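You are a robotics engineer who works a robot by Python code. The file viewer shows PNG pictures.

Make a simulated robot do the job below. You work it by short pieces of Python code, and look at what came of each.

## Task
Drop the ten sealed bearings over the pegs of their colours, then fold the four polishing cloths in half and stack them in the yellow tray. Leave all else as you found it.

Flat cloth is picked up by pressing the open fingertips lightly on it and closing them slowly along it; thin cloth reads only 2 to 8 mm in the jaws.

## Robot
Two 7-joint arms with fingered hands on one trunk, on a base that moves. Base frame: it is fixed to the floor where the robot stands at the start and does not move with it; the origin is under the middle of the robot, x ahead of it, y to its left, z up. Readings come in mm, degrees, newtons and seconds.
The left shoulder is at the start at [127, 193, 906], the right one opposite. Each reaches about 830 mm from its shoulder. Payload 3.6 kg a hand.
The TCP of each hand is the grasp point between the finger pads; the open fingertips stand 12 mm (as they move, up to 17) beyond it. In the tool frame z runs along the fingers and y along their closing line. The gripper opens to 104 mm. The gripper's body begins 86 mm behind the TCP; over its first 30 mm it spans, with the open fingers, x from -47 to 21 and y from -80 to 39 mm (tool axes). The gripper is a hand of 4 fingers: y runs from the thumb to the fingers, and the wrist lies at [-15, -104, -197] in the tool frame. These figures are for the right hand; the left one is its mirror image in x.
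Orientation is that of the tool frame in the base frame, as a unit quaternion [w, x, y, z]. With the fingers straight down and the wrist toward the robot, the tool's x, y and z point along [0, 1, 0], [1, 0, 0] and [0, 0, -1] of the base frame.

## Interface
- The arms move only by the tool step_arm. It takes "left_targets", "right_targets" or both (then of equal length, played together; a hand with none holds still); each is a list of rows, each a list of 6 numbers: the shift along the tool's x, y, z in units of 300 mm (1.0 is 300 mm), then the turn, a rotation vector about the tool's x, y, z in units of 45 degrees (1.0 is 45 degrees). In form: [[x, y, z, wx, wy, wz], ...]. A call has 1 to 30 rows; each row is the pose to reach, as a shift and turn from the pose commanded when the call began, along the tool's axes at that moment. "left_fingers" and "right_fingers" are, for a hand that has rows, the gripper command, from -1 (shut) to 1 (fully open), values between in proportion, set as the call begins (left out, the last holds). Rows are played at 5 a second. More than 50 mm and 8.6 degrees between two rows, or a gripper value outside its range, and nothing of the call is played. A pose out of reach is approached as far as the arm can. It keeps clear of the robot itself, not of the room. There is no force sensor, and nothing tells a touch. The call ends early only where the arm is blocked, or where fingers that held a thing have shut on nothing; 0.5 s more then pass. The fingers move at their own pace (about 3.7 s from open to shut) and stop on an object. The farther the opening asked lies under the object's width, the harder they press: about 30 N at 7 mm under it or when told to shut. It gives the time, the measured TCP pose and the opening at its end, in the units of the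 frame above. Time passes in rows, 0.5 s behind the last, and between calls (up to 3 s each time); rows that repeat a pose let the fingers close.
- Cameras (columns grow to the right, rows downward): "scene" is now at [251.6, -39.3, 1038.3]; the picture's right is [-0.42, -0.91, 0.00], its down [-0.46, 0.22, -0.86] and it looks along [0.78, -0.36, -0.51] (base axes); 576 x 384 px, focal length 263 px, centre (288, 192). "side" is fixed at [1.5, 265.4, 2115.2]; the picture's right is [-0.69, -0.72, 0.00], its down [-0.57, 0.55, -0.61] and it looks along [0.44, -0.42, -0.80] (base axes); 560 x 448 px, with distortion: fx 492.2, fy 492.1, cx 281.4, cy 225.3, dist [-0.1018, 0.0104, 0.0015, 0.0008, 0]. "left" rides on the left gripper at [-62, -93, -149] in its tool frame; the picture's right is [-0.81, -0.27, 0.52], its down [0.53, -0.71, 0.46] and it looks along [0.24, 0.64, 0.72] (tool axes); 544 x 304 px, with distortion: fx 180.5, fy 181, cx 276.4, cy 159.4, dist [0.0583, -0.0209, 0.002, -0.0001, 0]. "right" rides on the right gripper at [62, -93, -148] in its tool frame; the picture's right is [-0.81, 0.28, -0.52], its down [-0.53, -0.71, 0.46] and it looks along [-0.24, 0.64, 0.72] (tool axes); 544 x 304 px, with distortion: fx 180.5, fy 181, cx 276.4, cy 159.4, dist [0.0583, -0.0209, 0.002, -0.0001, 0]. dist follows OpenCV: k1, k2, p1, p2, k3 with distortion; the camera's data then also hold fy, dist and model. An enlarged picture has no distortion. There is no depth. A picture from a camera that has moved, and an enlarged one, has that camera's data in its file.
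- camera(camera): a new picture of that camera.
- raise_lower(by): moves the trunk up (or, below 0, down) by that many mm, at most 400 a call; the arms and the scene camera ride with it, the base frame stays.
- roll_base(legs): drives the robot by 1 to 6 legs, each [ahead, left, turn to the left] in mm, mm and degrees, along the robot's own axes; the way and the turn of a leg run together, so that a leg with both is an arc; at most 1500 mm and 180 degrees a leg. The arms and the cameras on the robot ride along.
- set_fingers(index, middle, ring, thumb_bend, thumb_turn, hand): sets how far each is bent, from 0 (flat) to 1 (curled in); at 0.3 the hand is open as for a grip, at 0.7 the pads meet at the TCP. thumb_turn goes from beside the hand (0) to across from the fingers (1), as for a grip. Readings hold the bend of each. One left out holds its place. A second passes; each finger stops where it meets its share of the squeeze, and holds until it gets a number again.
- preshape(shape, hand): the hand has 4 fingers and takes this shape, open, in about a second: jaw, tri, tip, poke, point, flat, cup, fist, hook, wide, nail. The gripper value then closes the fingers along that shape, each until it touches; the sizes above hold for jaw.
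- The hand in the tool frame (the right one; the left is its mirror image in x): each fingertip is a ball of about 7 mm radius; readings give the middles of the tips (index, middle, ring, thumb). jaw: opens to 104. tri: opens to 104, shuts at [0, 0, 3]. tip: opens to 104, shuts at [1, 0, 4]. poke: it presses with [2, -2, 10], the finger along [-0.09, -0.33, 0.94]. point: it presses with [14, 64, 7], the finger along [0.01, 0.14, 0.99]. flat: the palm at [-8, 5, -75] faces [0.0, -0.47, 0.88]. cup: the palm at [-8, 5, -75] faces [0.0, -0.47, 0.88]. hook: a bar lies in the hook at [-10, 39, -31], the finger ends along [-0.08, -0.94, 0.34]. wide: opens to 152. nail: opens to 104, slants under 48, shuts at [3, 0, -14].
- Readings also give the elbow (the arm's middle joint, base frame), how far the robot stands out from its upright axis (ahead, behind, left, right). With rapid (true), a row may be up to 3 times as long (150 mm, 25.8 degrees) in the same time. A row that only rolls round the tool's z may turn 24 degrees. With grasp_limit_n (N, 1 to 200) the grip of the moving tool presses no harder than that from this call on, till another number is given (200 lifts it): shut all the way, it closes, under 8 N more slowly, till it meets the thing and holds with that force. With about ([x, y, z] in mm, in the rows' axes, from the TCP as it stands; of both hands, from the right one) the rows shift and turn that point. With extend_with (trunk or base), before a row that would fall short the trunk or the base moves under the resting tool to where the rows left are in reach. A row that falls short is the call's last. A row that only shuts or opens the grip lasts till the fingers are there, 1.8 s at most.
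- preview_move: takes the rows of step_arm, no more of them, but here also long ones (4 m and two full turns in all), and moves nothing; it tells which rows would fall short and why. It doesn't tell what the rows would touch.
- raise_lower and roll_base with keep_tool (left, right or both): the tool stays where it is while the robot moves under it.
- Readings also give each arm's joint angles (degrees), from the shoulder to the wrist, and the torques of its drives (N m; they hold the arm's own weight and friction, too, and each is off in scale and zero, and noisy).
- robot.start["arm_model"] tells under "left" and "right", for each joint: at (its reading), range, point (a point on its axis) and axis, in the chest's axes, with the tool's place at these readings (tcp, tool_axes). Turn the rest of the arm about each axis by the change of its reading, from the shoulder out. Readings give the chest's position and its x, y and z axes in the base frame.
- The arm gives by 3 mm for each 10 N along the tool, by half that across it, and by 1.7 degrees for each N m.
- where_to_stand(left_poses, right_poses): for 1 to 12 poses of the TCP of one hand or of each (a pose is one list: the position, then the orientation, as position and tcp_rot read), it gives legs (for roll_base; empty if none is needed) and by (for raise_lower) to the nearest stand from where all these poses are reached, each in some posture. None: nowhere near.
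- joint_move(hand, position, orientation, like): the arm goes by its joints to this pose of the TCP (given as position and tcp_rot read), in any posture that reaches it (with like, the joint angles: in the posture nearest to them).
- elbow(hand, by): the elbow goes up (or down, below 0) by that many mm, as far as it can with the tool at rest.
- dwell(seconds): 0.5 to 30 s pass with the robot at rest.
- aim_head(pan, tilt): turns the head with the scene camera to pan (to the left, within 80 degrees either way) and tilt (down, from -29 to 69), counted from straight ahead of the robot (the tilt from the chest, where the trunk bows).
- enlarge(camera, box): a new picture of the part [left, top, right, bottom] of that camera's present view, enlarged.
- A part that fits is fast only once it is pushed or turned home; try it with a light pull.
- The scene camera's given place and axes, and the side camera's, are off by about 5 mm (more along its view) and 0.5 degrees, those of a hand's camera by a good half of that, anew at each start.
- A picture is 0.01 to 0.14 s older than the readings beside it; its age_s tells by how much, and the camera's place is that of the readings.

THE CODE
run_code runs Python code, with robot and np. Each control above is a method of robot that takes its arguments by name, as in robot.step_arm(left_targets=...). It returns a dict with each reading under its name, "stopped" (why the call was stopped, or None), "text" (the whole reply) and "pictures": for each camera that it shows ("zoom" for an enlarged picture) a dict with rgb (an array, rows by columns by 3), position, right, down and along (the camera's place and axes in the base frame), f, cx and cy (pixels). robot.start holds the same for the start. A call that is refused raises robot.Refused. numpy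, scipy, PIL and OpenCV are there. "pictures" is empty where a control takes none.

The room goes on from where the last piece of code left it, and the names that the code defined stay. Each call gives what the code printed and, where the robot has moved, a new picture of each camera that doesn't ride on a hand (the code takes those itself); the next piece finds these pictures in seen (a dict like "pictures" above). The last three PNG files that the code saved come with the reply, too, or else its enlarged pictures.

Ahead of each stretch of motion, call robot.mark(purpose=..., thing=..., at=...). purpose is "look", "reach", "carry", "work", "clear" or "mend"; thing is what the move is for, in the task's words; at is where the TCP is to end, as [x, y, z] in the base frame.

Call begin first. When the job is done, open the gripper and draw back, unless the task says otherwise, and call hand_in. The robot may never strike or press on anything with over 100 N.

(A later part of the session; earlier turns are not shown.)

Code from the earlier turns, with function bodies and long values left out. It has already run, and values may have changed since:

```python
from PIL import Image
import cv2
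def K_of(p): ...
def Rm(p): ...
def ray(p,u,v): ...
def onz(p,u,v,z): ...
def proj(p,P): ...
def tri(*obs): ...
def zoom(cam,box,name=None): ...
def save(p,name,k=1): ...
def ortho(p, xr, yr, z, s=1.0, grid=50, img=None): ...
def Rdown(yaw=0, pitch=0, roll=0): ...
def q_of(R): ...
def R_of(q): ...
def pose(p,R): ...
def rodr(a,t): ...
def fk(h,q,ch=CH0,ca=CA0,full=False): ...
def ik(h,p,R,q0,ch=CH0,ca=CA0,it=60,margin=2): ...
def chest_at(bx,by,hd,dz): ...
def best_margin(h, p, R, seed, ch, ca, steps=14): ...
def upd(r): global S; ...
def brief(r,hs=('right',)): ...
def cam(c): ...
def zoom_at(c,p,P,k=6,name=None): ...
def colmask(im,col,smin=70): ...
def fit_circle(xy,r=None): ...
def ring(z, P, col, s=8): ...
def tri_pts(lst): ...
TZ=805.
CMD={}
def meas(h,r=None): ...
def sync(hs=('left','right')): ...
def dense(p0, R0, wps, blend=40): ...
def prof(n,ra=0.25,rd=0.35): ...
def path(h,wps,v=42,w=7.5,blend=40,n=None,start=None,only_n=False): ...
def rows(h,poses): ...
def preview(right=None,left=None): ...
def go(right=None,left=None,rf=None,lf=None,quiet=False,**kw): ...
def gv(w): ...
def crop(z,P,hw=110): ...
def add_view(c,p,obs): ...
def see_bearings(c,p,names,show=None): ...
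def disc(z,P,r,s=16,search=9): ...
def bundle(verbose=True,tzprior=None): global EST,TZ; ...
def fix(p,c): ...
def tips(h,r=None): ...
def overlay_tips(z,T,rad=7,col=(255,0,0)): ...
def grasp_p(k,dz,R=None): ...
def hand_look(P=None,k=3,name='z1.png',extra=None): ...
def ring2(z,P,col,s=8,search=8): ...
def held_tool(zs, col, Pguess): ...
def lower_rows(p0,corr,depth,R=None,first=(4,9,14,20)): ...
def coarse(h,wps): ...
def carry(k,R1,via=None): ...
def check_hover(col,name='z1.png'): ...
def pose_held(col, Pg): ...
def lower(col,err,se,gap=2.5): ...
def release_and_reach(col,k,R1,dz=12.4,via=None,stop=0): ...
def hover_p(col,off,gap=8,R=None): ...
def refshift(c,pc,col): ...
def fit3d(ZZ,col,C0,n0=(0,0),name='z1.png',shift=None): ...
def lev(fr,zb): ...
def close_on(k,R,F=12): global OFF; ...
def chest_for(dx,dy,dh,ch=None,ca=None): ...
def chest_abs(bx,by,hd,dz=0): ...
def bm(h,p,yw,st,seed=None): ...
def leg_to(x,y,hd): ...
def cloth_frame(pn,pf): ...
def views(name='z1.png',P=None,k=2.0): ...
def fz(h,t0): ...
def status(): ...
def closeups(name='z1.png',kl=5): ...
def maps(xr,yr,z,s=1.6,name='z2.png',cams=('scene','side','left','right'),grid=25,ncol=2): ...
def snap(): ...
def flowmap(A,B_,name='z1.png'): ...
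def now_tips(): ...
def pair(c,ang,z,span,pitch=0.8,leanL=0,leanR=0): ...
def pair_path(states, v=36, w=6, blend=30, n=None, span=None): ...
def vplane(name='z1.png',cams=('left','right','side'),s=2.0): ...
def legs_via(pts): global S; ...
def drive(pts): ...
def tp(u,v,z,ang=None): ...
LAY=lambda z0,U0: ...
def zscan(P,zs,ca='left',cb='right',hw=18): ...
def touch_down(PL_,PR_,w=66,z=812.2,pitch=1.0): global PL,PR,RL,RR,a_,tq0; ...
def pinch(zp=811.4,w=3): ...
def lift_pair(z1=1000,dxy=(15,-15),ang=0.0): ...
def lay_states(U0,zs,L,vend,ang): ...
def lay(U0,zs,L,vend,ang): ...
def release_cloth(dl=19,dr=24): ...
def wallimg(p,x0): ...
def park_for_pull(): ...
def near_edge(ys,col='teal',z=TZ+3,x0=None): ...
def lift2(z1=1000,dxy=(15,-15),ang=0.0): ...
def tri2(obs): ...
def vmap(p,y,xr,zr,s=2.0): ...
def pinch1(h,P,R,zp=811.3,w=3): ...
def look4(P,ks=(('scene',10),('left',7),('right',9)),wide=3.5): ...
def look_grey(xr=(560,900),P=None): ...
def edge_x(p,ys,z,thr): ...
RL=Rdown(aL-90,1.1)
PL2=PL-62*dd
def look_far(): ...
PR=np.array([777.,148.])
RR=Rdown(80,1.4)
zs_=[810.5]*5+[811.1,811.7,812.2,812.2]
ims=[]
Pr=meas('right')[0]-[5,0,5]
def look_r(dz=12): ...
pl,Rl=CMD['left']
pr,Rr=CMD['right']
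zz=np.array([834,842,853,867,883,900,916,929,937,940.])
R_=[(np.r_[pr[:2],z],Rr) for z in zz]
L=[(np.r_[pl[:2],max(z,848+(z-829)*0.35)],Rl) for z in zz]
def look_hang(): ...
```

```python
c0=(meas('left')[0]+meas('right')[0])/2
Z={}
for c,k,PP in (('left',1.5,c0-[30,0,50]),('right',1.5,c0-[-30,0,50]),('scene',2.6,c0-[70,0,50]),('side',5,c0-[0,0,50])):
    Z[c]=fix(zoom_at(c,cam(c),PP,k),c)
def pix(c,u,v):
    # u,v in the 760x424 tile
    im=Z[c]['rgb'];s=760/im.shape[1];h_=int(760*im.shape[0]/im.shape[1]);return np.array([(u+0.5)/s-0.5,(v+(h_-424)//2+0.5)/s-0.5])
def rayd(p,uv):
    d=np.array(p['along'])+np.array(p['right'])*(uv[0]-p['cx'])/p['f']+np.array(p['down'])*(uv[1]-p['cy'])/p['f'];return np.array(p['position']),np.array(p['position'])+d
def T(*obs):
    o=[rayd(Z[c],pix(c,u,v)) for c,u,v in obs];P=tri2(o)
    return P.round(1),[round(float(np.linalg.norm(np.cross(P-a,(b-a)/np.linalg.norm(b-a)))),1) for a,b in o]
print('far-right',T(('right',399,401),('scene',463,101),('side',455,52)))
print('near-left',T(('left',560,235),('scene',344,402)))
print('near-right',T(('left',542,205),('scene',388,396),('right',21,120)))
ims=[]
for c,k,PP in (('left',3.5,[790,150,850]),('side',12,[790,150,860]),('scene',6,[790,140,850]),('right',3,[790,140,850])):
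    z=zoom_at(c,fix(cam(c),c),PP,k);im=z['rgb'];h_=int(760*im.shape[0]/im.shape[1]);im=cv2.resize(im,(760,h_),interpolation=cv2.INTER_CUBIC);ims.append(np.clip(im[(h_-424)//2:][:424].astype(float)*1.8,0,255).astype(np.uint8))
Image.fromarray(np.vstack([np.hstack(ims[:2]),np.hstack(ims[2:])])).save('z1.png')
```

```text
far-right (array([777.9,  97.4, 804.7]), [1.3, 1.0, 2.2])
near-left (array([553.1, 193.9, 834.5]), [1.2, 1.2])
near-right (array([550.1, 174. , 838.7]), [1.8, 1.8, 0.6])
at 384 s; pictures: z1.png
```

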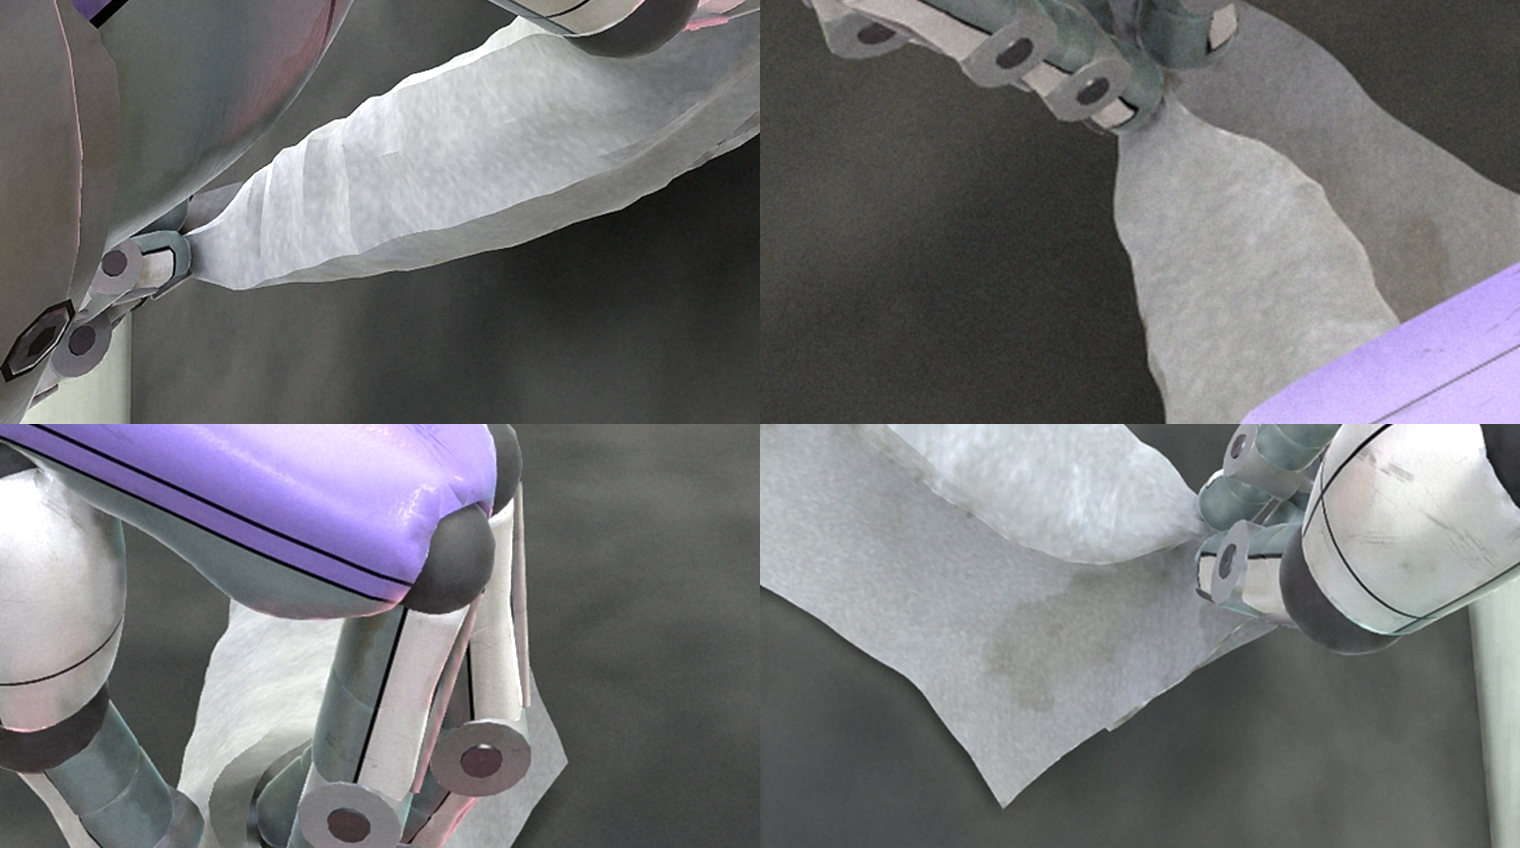

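```python
c0=(CMD['left'][0]+CMD['right'][0])/2
pp=pair_path([(c0[0]-34,c0[1]-16,1028,0.0)],v=22,span=194)
r=preview(**pp);assert 'every row' in r['text']
robot.mark(purpose="carry",thing="grey polishing cloth",at=[float(x) for x in pp['right'][-1][0]])
go(**pp);status()
def hangZ():
    global Z
    c0=(meas('left')[0]+meas('right')[0])/2;Z={};ims=[]
    for c,k,PP in (('left',1.5,c0-[30,0,60]),('right',1.5,c0-[-30,0,60]),('scene',2.2,c0-[40,0,70]),('side',4,c0-[0,0,60])):
        Z[c]=fix(zoom_at(c,cam(c),PP,k),c);im=Z[c]['rgb'];h_=int(760*im.shape[0]/im.shape[1]);im=cv2.resize(im,(760,h_),interpolation=cv2.INTER_CUBIC);ims.append(np.clip(im[(h_-424)//2:][:424].astype(float)*1.5,0,255).astype(np.uint8))
    Image.fromarray(np.vstack([np.hstack(ims[:2]),np.hstack(ims[2:])])).save('z1.png')
hangZ()
```

```text
every row is in reach
left fingertips at the last pose, as now bent (base frame): [[545.0, 145.0, 1024.0], [564.0, 145.0, 1024.0], [580.0, 149.0, 1028.0], [552.0, 161.0, 1025.0]]
right fingertips at the last pose, as now bent (base frame): [[740.0, 148.0, 1025.0], [757.0, 147.0, 1024.0], [774.0, 148.0, 1027.0], [746.0, 135.0, 1025.0]]
t=385.6 | left p=[552.4, 148.0, 1028.2] w=0.0 q=[136, 20, -76, 102, 116, -68, -16] | right p=[745.9, 148.3, 1027.9] w=0.0 q=[128, 40, -67, 74, 112, -86, -40]
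  left w 0.0 servo [0.  0.2 0.2] tips [[-6.7, 2.9, 4.3], [11.7, 3.2, 4.5], [29.6, -0.5, 0.1], [0.1, -13.1, 3.1]] elbow [467.0, 517.0, 1143.0]
  right w 0.0 servo [-0.5  0.5 -0.1] tips [[5.3, 0.6, 2.7], [-10.5, -1.5, 4.1], [-28.0, 0.1, 1.1], [0.7, -13.6, 2.9]] elbow [552.0, -124.0, 1103.0]
at 386 s; pictures: scene, side, z1.png
```

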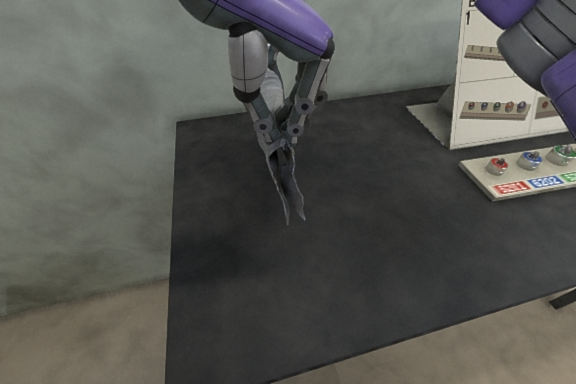

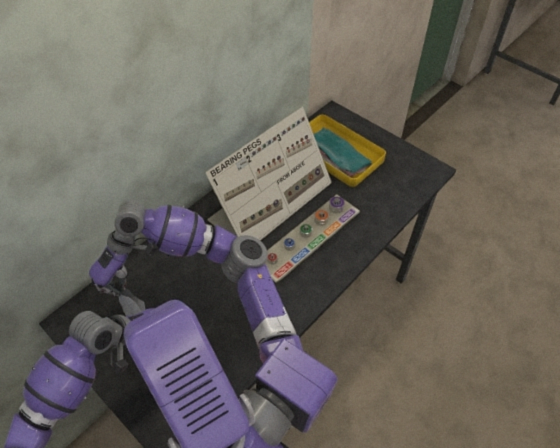

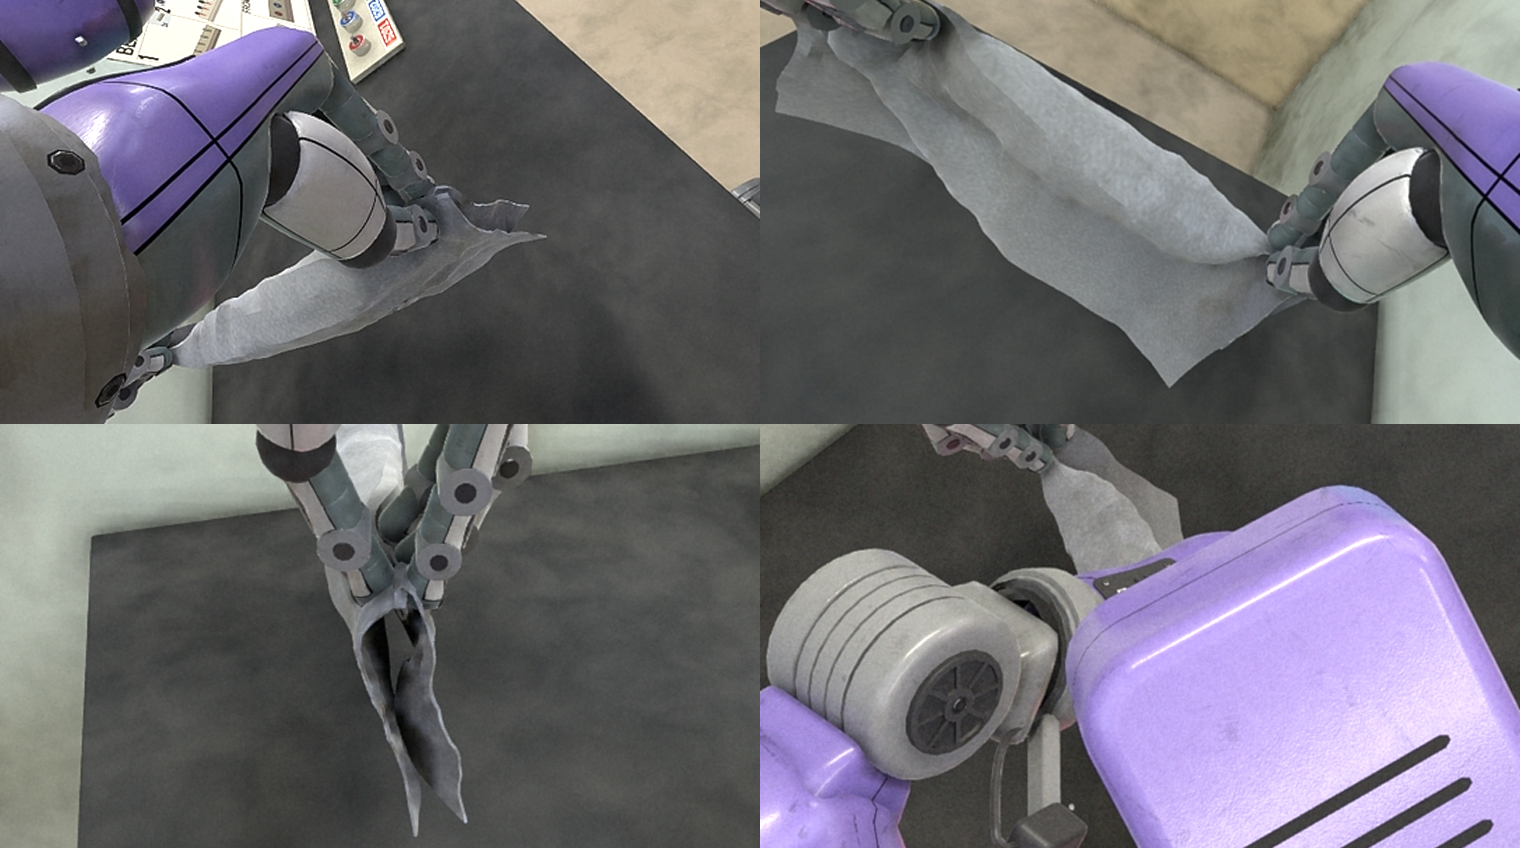

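```python
print('far-right',T(('right',409,387),('side',417,74)))
print('near-left',T(('left',546,237),('scene',415,412)))
print('near-right',T(('left',529,205),('scene',466,399),('right',16,109)))
o=rayd(Z['right'],pix('right',462,349));dv=o[1]-o[0]
for z in (930,920,910,900,890): print(z,(o[0]+dv*(z-o[0][2])/dv[2]).round(1))
ims=[]
for c,k,PP in (('left',4,[740,150,930]),('side',14,[760,135,940]),('scene',6,[700,140,920]),('right',4.5,[765,135,930])):
    z=zoom_at(c,fix(cam(c),c),PP,k);im=z['rgb'];h_=int(760*im.shape[0]/im.shape[1]);im=cv2.resize(im,(760,h_),interpolation=cv2.INTER_CUBIC);ims.append(np.clip(im[(h_-424)//2:][:424].astype(float)*1.9,0,255).astype(np.uint8))
Image.fromarray(np.vstack([np.hstack(ims[:2]),np.hstack(ims[2:])])).save('z1.png')
```

```text
far-right (array([749.1,  94.2, 899.2]), [1.6, 1.6])
near-left (array([517.9, 153.1, 922.2]), [0.7, 0.7])
near-right (array([516.4, 131.8, 928.1]), [0.7, 0.3, 0.5])
930 [763.4 119.3 930. ]
920 [766.7 122.  920. ]
910 [770.  124.7 910. ]
900 [773.3 127.4 900. ]
890 [776.6 130.1 890. ]
at 386 s; pictures: z1.png
```

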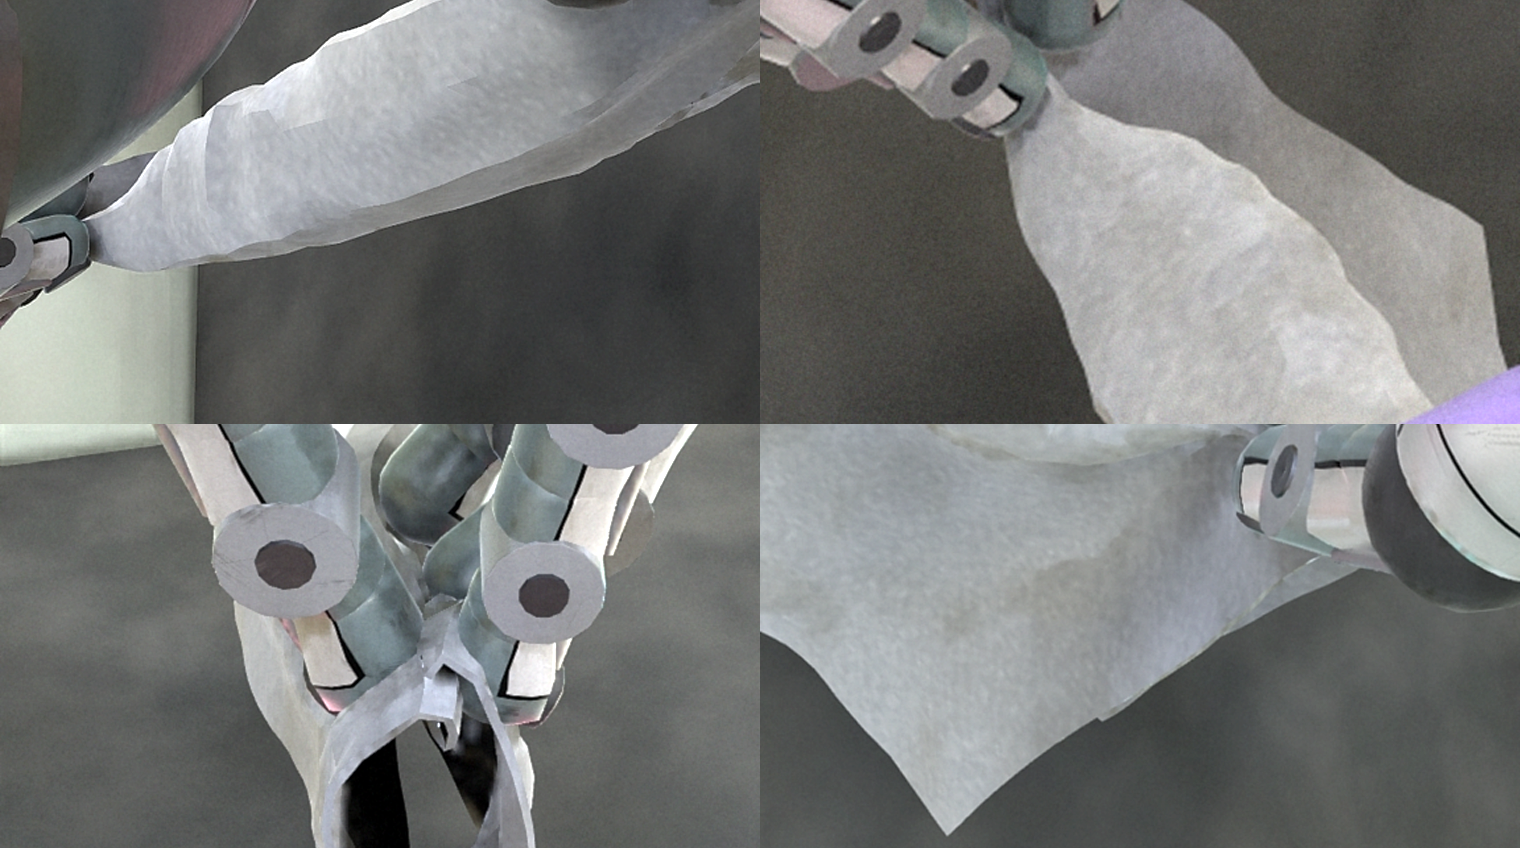

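```python
robot.mark(purpose="carry",thing="grey polishing cloth",at=[903.,-798.,1028.])
drive([(95,-735,12),(304,-785,12)])
status()
hangZ()
maps((640,1030),(-980,-640),818,s=1.4,name='z2.png')
```

```text
t=395.4 | left p=[710.7, -792.4, 1027.9] w=0.0 q=[136, 20, -76, 102, 116, -68, -17] | right p=[904.4, -788.4, 1027.7] w=0.0 q=[128, 40, -67, 74, 112, -86, -40]
  base [300.4, -772.3, 12.4]
  left w 0.0 servo [0. 0. 0.] tips [[-6.7, 2.9, 4.3], [11.7, 3.2, 4.5], [29.6, -0.5, 0.1], [0.1, -13.1, 3.1]] elbow [617.0, -426.0, 1143.0]
  right w 0.0 servo [0. 0. 0.] tips [[5.3, 0.6, 2.7], [-10.5, -1.5, 4.1], [-28.0, 0.1, 1.1], [0.7, -13.6, 2.9]] elbow [716.0, -1065.0, 1103.0]
at 397 s; pictures: scene, side, z1.png, z2.png
```

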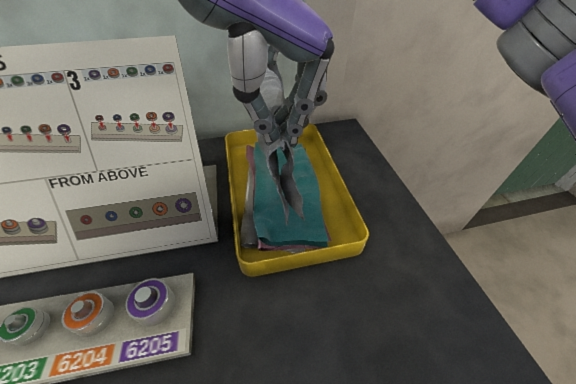

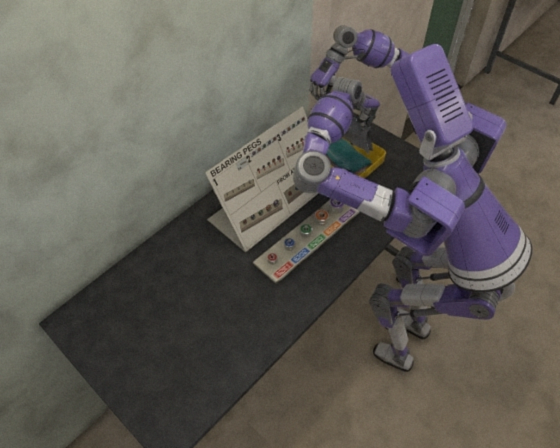

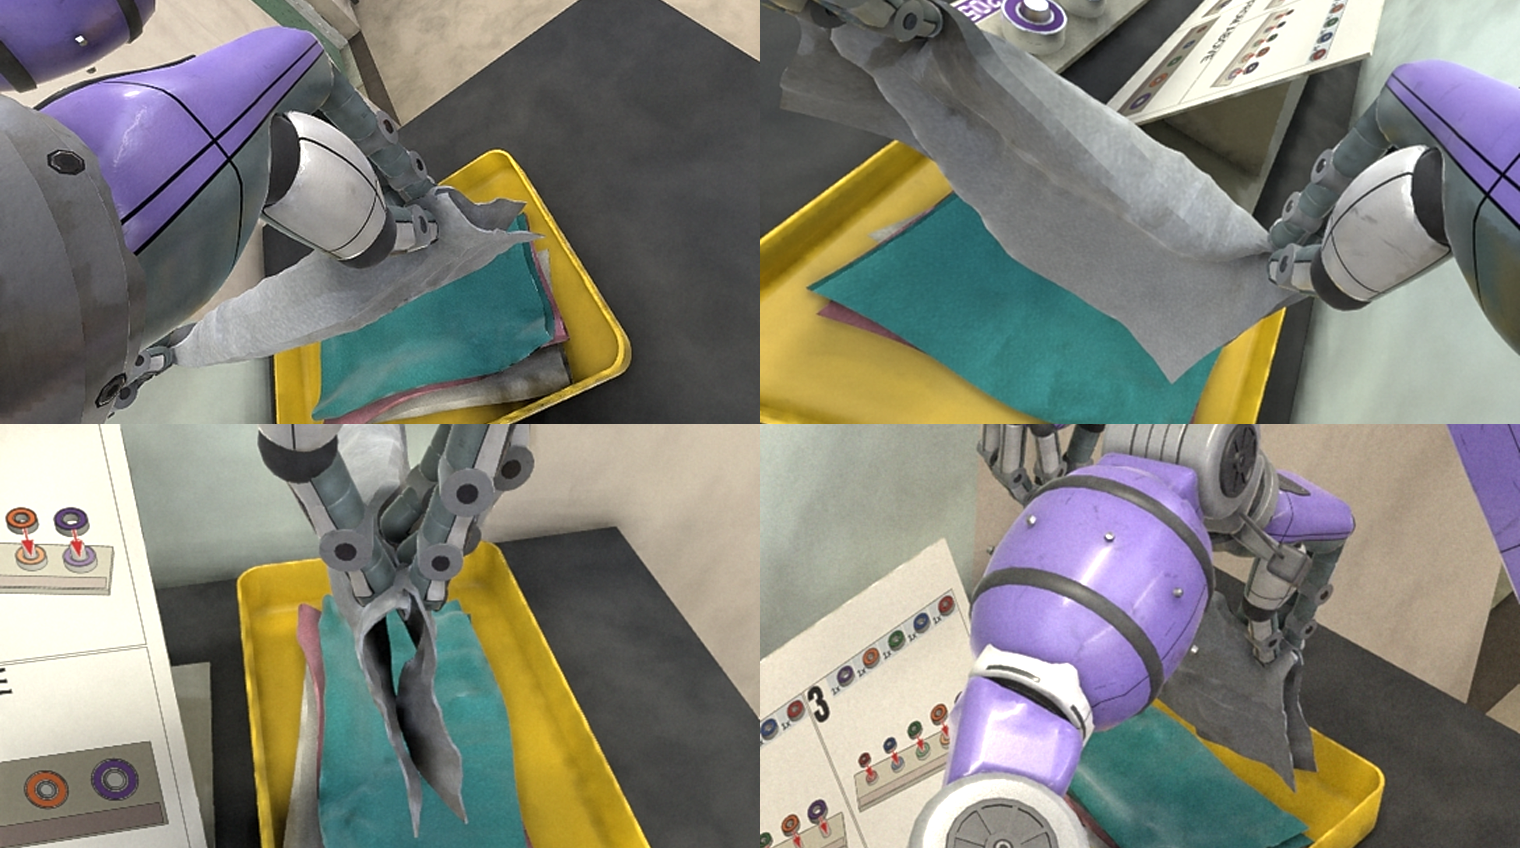

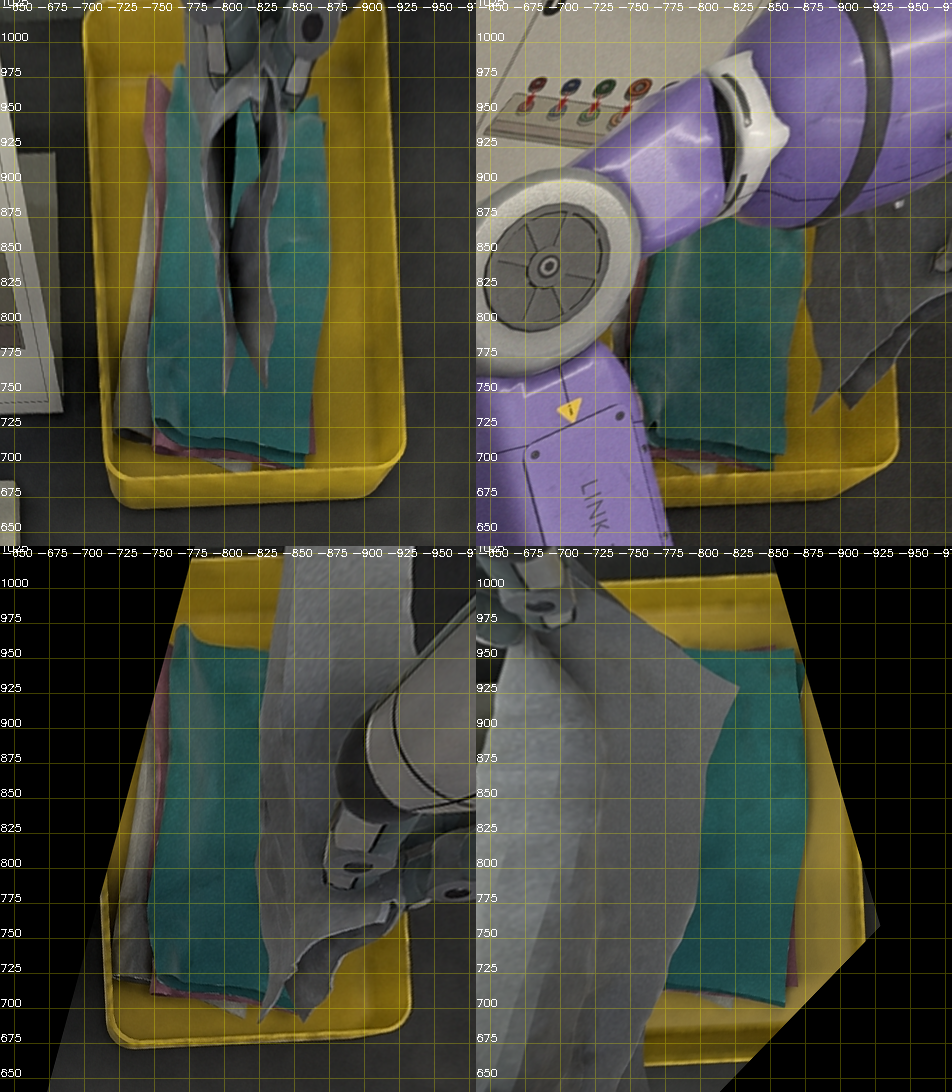

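```python
pr_=fix(zoom_at('right',fix(cam('right'),'right'),[880,-676,940],1.6),'right')
a=vmap(pr_,-678,(700,1020),(790,1110),s=2.0)
ps_=fix(zoom_at('scene',fix(cam('scene'),'scene'),[850,-690,940],1.6),'scene')
im=cv2.resize(pr_['rgb'],(int(640*pr_['rgb'].shape[1]/pr_['rgb'].shape[0]),640),interpolation=cv2.INTER_CUBIC)
Image.fromarray(np.clip(np.hstack([a,im[:,130:1000]])*1.5,0,255).astype(np.uint8)).save('z1.png')
print(pr_['position'])
```

```text
[ 843.38  -884.304 1173.406]
at 397 s; pictures: z1.png
```

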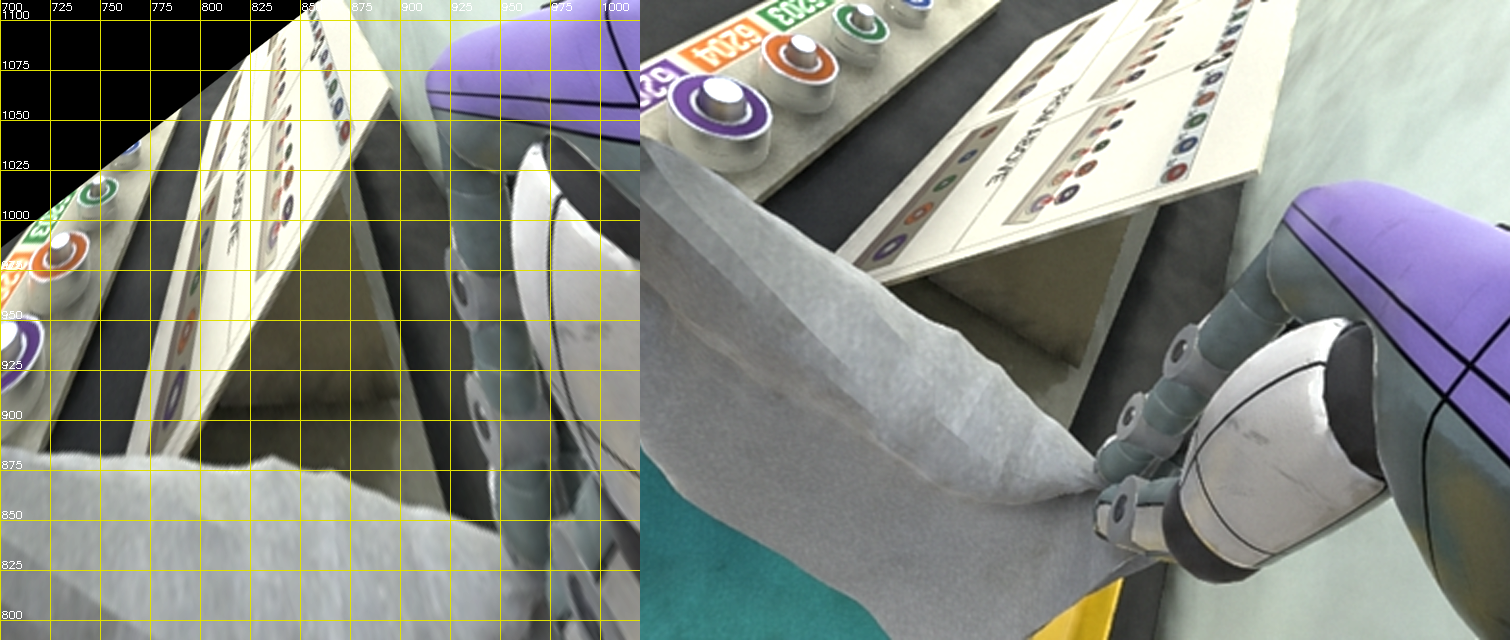

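```python
def two(wl,wr,v=30,blend=20,n=None):
    n=max(n or 0,path('left',wl,v=v,only_n=True),path('right',wr,v=v,only_n=True))
    return dict(left=path('left',wl,v=v,blend=blend,n=n),right=path('right',wr,v=v,blend=blend,n=n))
pp=two([(np.array([743.,-746,972]),Rdown(-86,1.1))],[(np.array([935.,-721,978]),Rdown(93,15))],v=22)
print([round(float(np.linalg.norm(a[0]-b[0])),1) for a,b in zip(pp['left'],pp['right'])])
r=preview(**pp);assert 'every row' in r['text']
robot.mark(purpose="carry",thing="grey polishing cloth",at=[935.,-848.,836.])
go(**pp);status()
hangZ()
maps((640,1030),(-980,-640),830,s=1.4,name='z2.png')
```

```text
[193.6, 193.5, 193.4, 193.5, 193.6, 193.7]
every row is in reach
left fingertips at the last pose, as now bent (base frame): [[736.0, -749.0, 968.0], [755.0, -748.0, 968.0], [770.0, -743.0, 972.0], [742.0, -733.0, 969.0]]
right fingertips at the last pose, as now bent (base frame): [[929.0, -720.0, 975.0], [946.0, -720.0, 974.0], [962.0, -719.0, 977.0], [935.0, -733.0, 972.0]]
t=398.4 | left p=[742.5, -746.2, 972.1] w=0.0 q=[128, 26, -79, 103, 111, -66, -23] | right p=[935.3, -720.5, 977.8] w=0.0 q=[117, 33, -62, 65, 114, -75, -51]
  left w 0.0 servo [-0.5 -0.2  0.1] tips [[-6.7, 2.9, 4.3], [11.7, 3.2, 4.5], [29.6, -0.5, 0.1], [0.1, -13.1, 3.1]] elbow [606.0, -394.0, 1103.0]
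  right w 0.0 servo [ 0.3  0.5 -0.2] tips [[5.3, 0.6, 2.7], [-10.5, -1.5, 4.1], [-28.0, 0.1, 1.1], [0.7, -13.6, 2.9]] elbow [730.0, -1028.0, 1056.0]
at 399 s; pictures: scene, side, z1.png, z2.png
```

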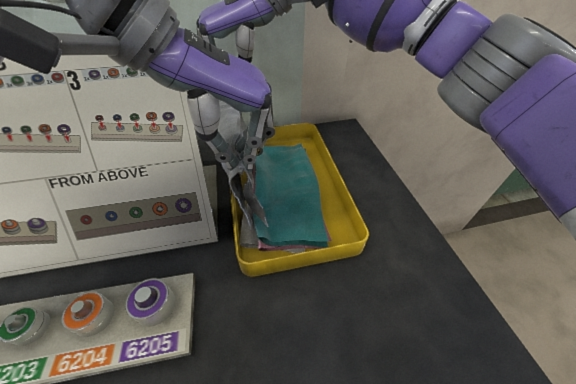

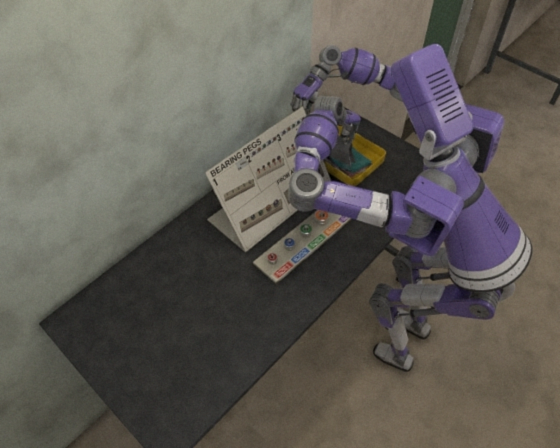

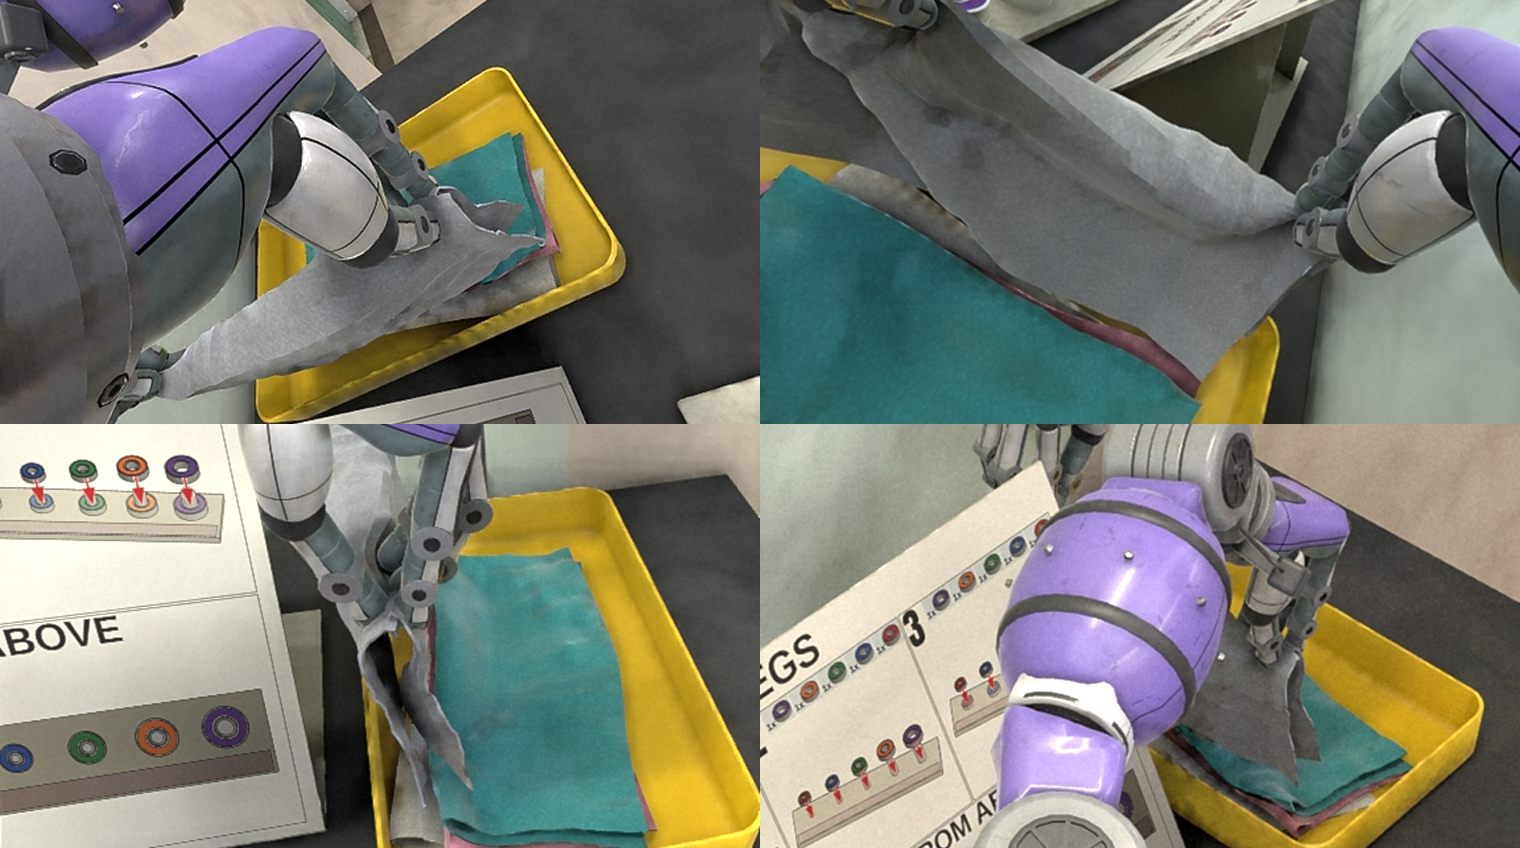

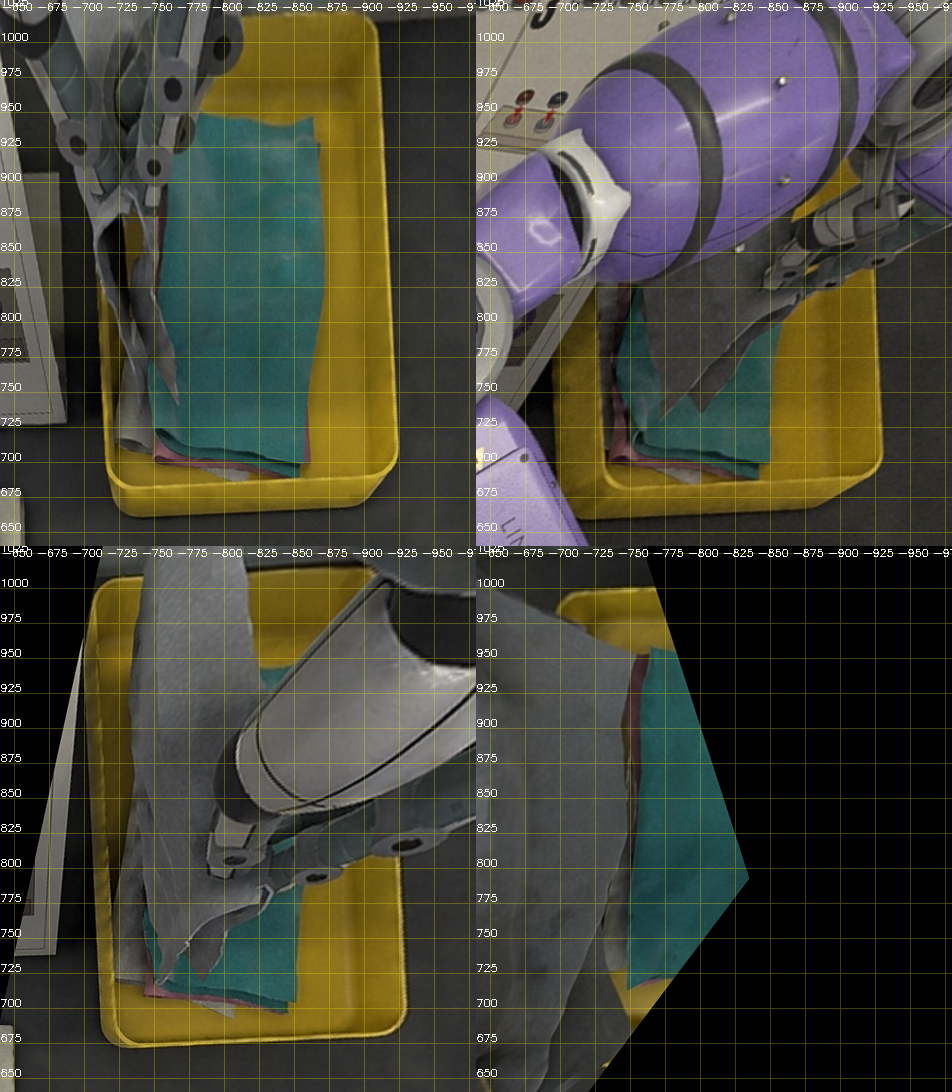

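```python
def far_x(yl,yr,xl=743.): return xl+np.sqrt(193.7**2-(yl-yr)**2)
Lw=[(-748,962),(-750,950),(-751,940),(-754,932),(-762,926),(-773,921),(-783,917)]
Rw=[(-726,973),(-732,964),(-737,952),(-743,941),(-752,934),(-763,928),(-773,924)]
pt=[15,15,15,14,13,12,11];yw=[93,92.7,92.4,92,92,92,92]
L=[(np.array([743.,y,z]),Rdown(yy-179.5,1.1)) for (y,z),yy in zip(Lw,yw)]
R_=[(np.array([far_x(l[0],y),y,z]),Rdown(yy,p)) for (y,z),l,p,yy in zip(Rw,Lw,pt,yw)]
go(left=L,right=R_);status()
def look_lay():
    global Z
    Z={};ims=[]
    for c,k,PP in (('left',1.6,[790,-780,850]),('right',1.7,[890,-790,850]),('scene',3,[760,-785,865]),('side',7,[760,-790,860])):
        Z[c]=fix(zoom_at(c,cam(c),PP,k),c);im=Z[c]['rgb'];h_=int(760*im.shape[0]/im.shape[1]);im=cv2.resize(im,(760,h_),interpolation=cv2.INTER_CUBIC);ims.append(np.clip(im[(h_-424)//2:][:424].astype(float)*1.5,0,255).astype(np.uint8))
    Image.fromarray(np.vstack([np.hstack(ims[:2]),np.hstack(ims[2:])])).save('z1.png')
    maps((660,1010),(-940,-680),828,s=1.8,name='z2.png')
look_lay()
```

```text
t=400.9 | left p=[743.0, -783.7, 916.8] w=0.0 q=[124, 21, -83, 102, 104, -60, -21] | right p=[936.3, -773.1, 923.7] w=0.0 q=[113, 40, -64, 68, 114, -75, -55]
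  left w 0.0 servo [ 0.  -0.7 -0.2] tips [[-6.7, 2.9, 4.3], [11.7, 3.2, 4.5], [29.6, -0.5, 0.1], [0.1, -13.1, 3.1]] elbow [622.0, -418.0, 1079.0]
  right w 0.0 servo [-0.1 -0.1 -0.3] tips [[5.3, 0.6, 2.7], [-10.5, -1.5, 4.1], [-28.0, 0.1, 1.1], [0.7, -13.6, 2.9]] elbow [716.0, -1063.0, 1037.0]
at 401 s; pictures: scene, side, z1.png, z2.png
```

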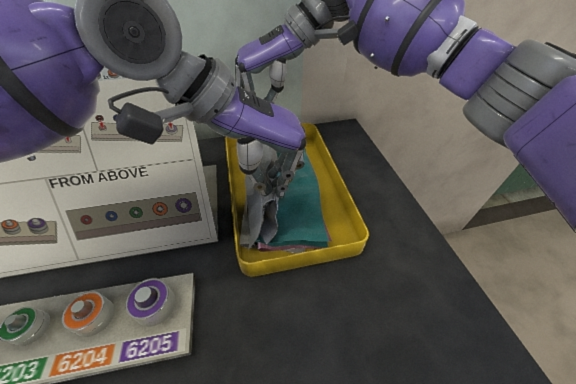

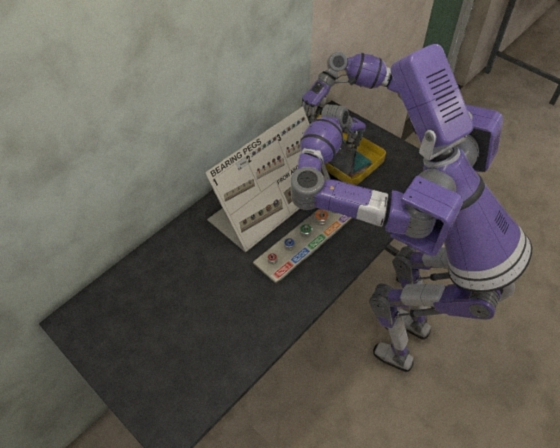

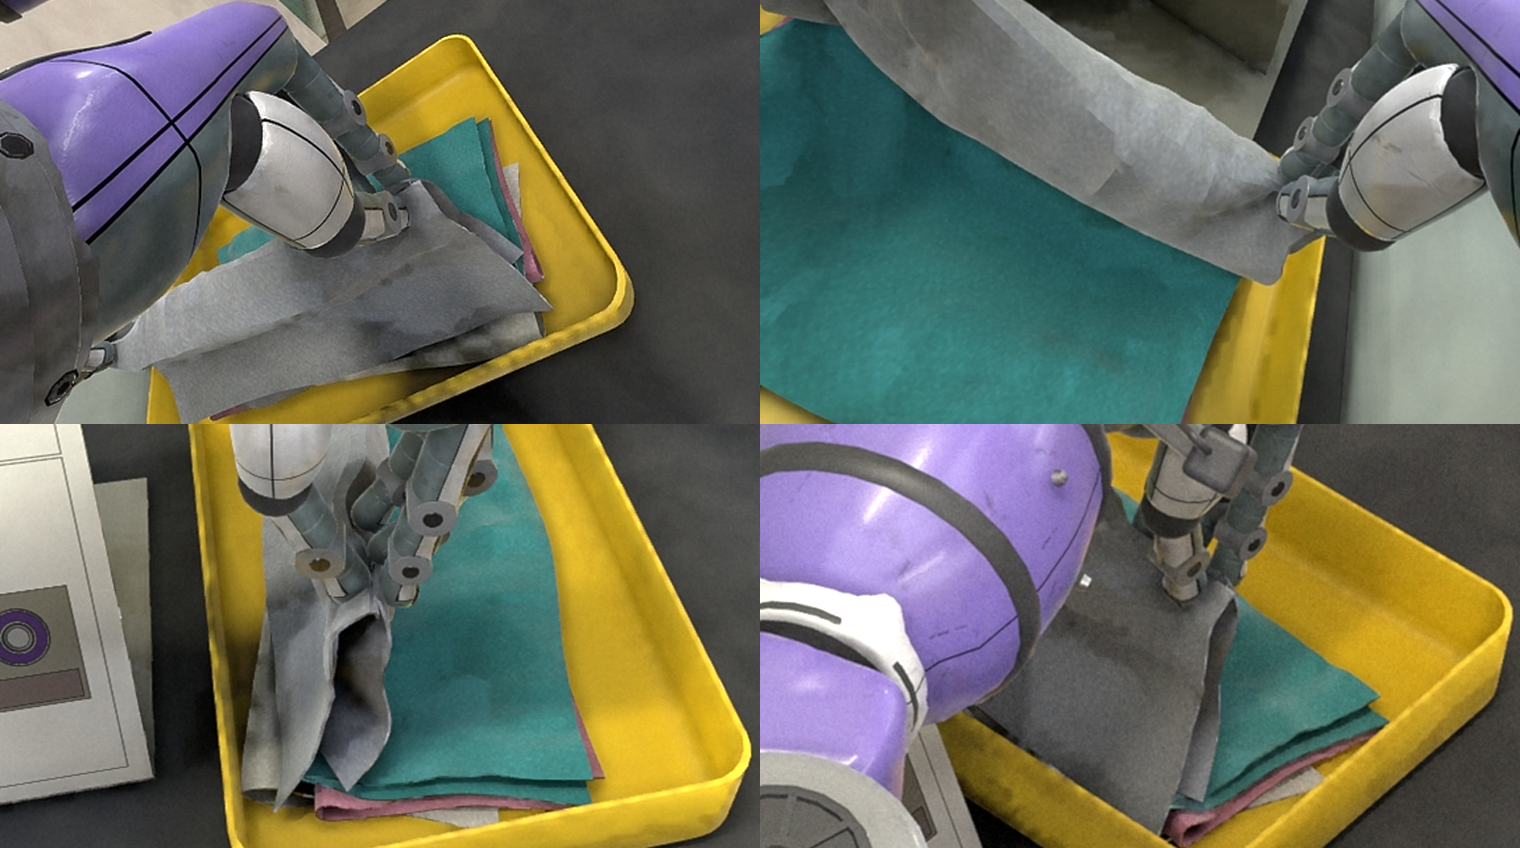

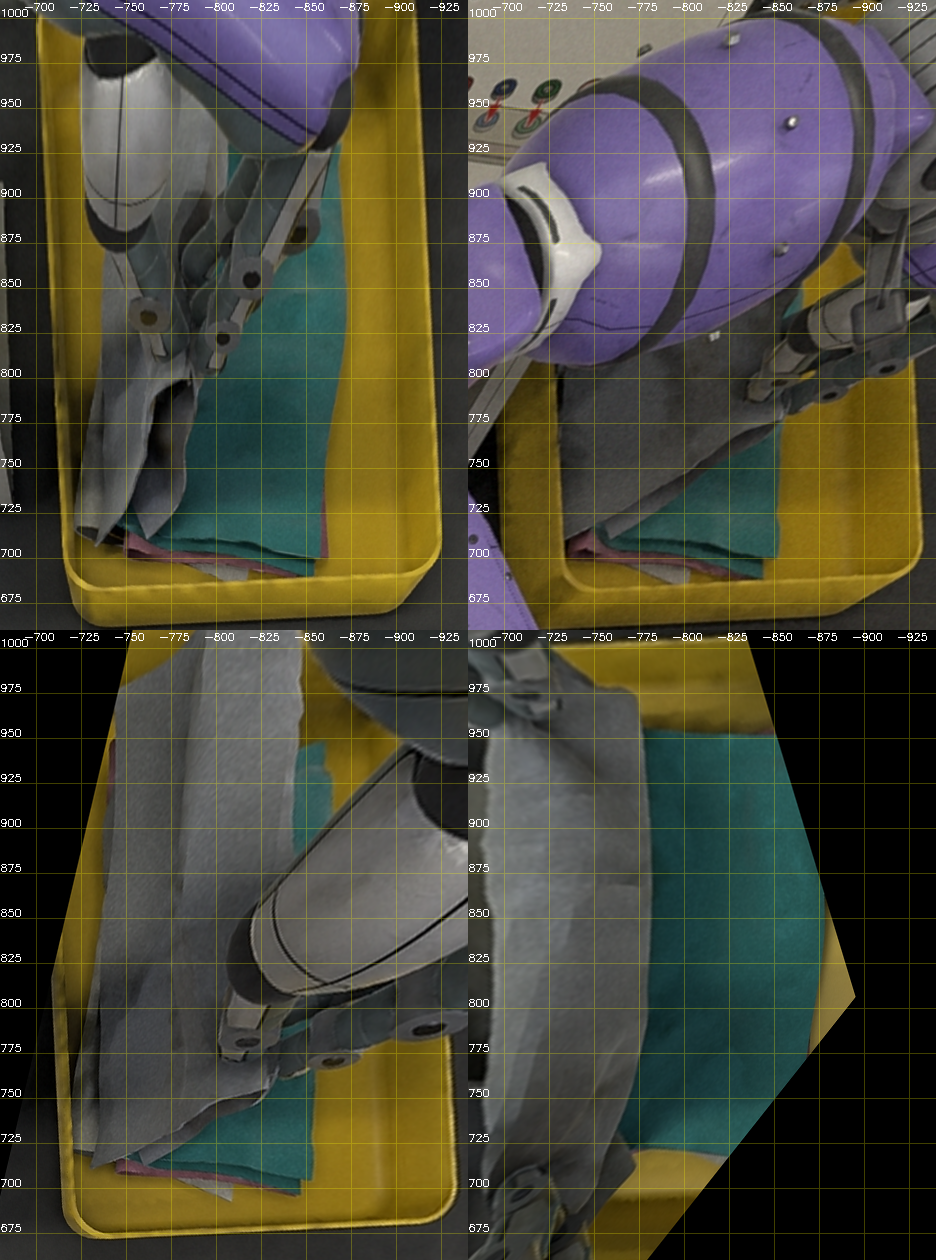

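```python
Lw=[(-791,912),(-803,903),(-816,891),(-829,877),(-840,864),(-849,852),(-855,843),(-858,838)]
Rw=[(-781,919),(-793,909),(-806,897),(-819,883),(-830,869),(-838,857),(-843,848),(-846,843)]
pt=[10,9,8,7,6,5,4,4];yw=[92]*8
L=[(np.array([743.,y,z]),Rdown(yy-179.5,1.1)) for (y,z),yy in zip(Lw,yw)]
R_=[(np.array([far_x(l[0],y),y,z]),Rdown(yy,p)) for (y,z),l,p,yy in zip(Rw,Lw,pt,yw)]
r=preview(left=L,right=R_);assert 'every row' in r['text']
go(left=L,right=R_);status()
def look_lay(P=(-810,825)):
    global Z
    Z={};ims=[]
    for c,k,PP in (('left',1.3,[790,P[0],P[1]]),('right',1.4,[890,P[0],P[1]]),('scene',3,[790,P[0],P[1]]),('side',7,[790,P[0],P[1]])):
        Z[c]=fix(zoom_at(c,cam(c),PP,k),c);im=Z[c]['rgb'];h_=int(760*im.shape[0]/im.shape[1]);im=cv2.resize(im,(760,h_),interpolation=cv2.INTER_CUBIC);ims.append(np.clip(im[(h_-424)//2:][:424].astype(float)*1.5,0,255).astype(np.uint8))
    Image.fromarray(np.vstack([np.hstack(ims[:2]),np.hstack(ims[2:])])).save('z1.png')
    maps((660,1010),(-940,-680),828,s=1.8,name='z2.png')
look_lay()
```

```text
every row is in reach
left fingertips at the last pose, as now bent (base frame): [[736.0, -860.0, 834.0], [755.0, -860.0, 834.0], [771.0, -856.0, 838.0], [742.0, -845.0, 835.0]]
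right fingertips at the last pose, as now bent (base frame): [[930.0, -846.0, 840.0], [947.0, -846.0, 839.0], [964.0, -845.0, 842.0], [936.0, -859.0, 839.0]]
t=403.0 | left p=[743.1, -857.7, 838.3] w=0.0 q=[118, 9, -91, 95, 95, -51, -17] | right p=[936.0, -845.9, 844.0] w=0.0 q=[107, 46, -67, 69, 111, -74, -63]
  left w 0.0 servo [0.1 0.3 0.3] tips [[-6.9, 2.0, 4.3], [11.7, 3.2, 4.5], [29.6, -0.5, 0.1], [0.1, -13.1, 3.1]] elbow [646.0, -480.0, 1045.0]
  right w 0.0 servo [-0.3  0.1  1. ] tips [[5.3, 0.6, 2.7], [-10.5, -1.5, 4.1], [-28.0, 0.1, 1.1], [0.7, -13.6, 2.9]] elbow [697.0, -1094.0, 1016.0]
at 403 s; pictures: scene, side, z1.png, z2.png
```

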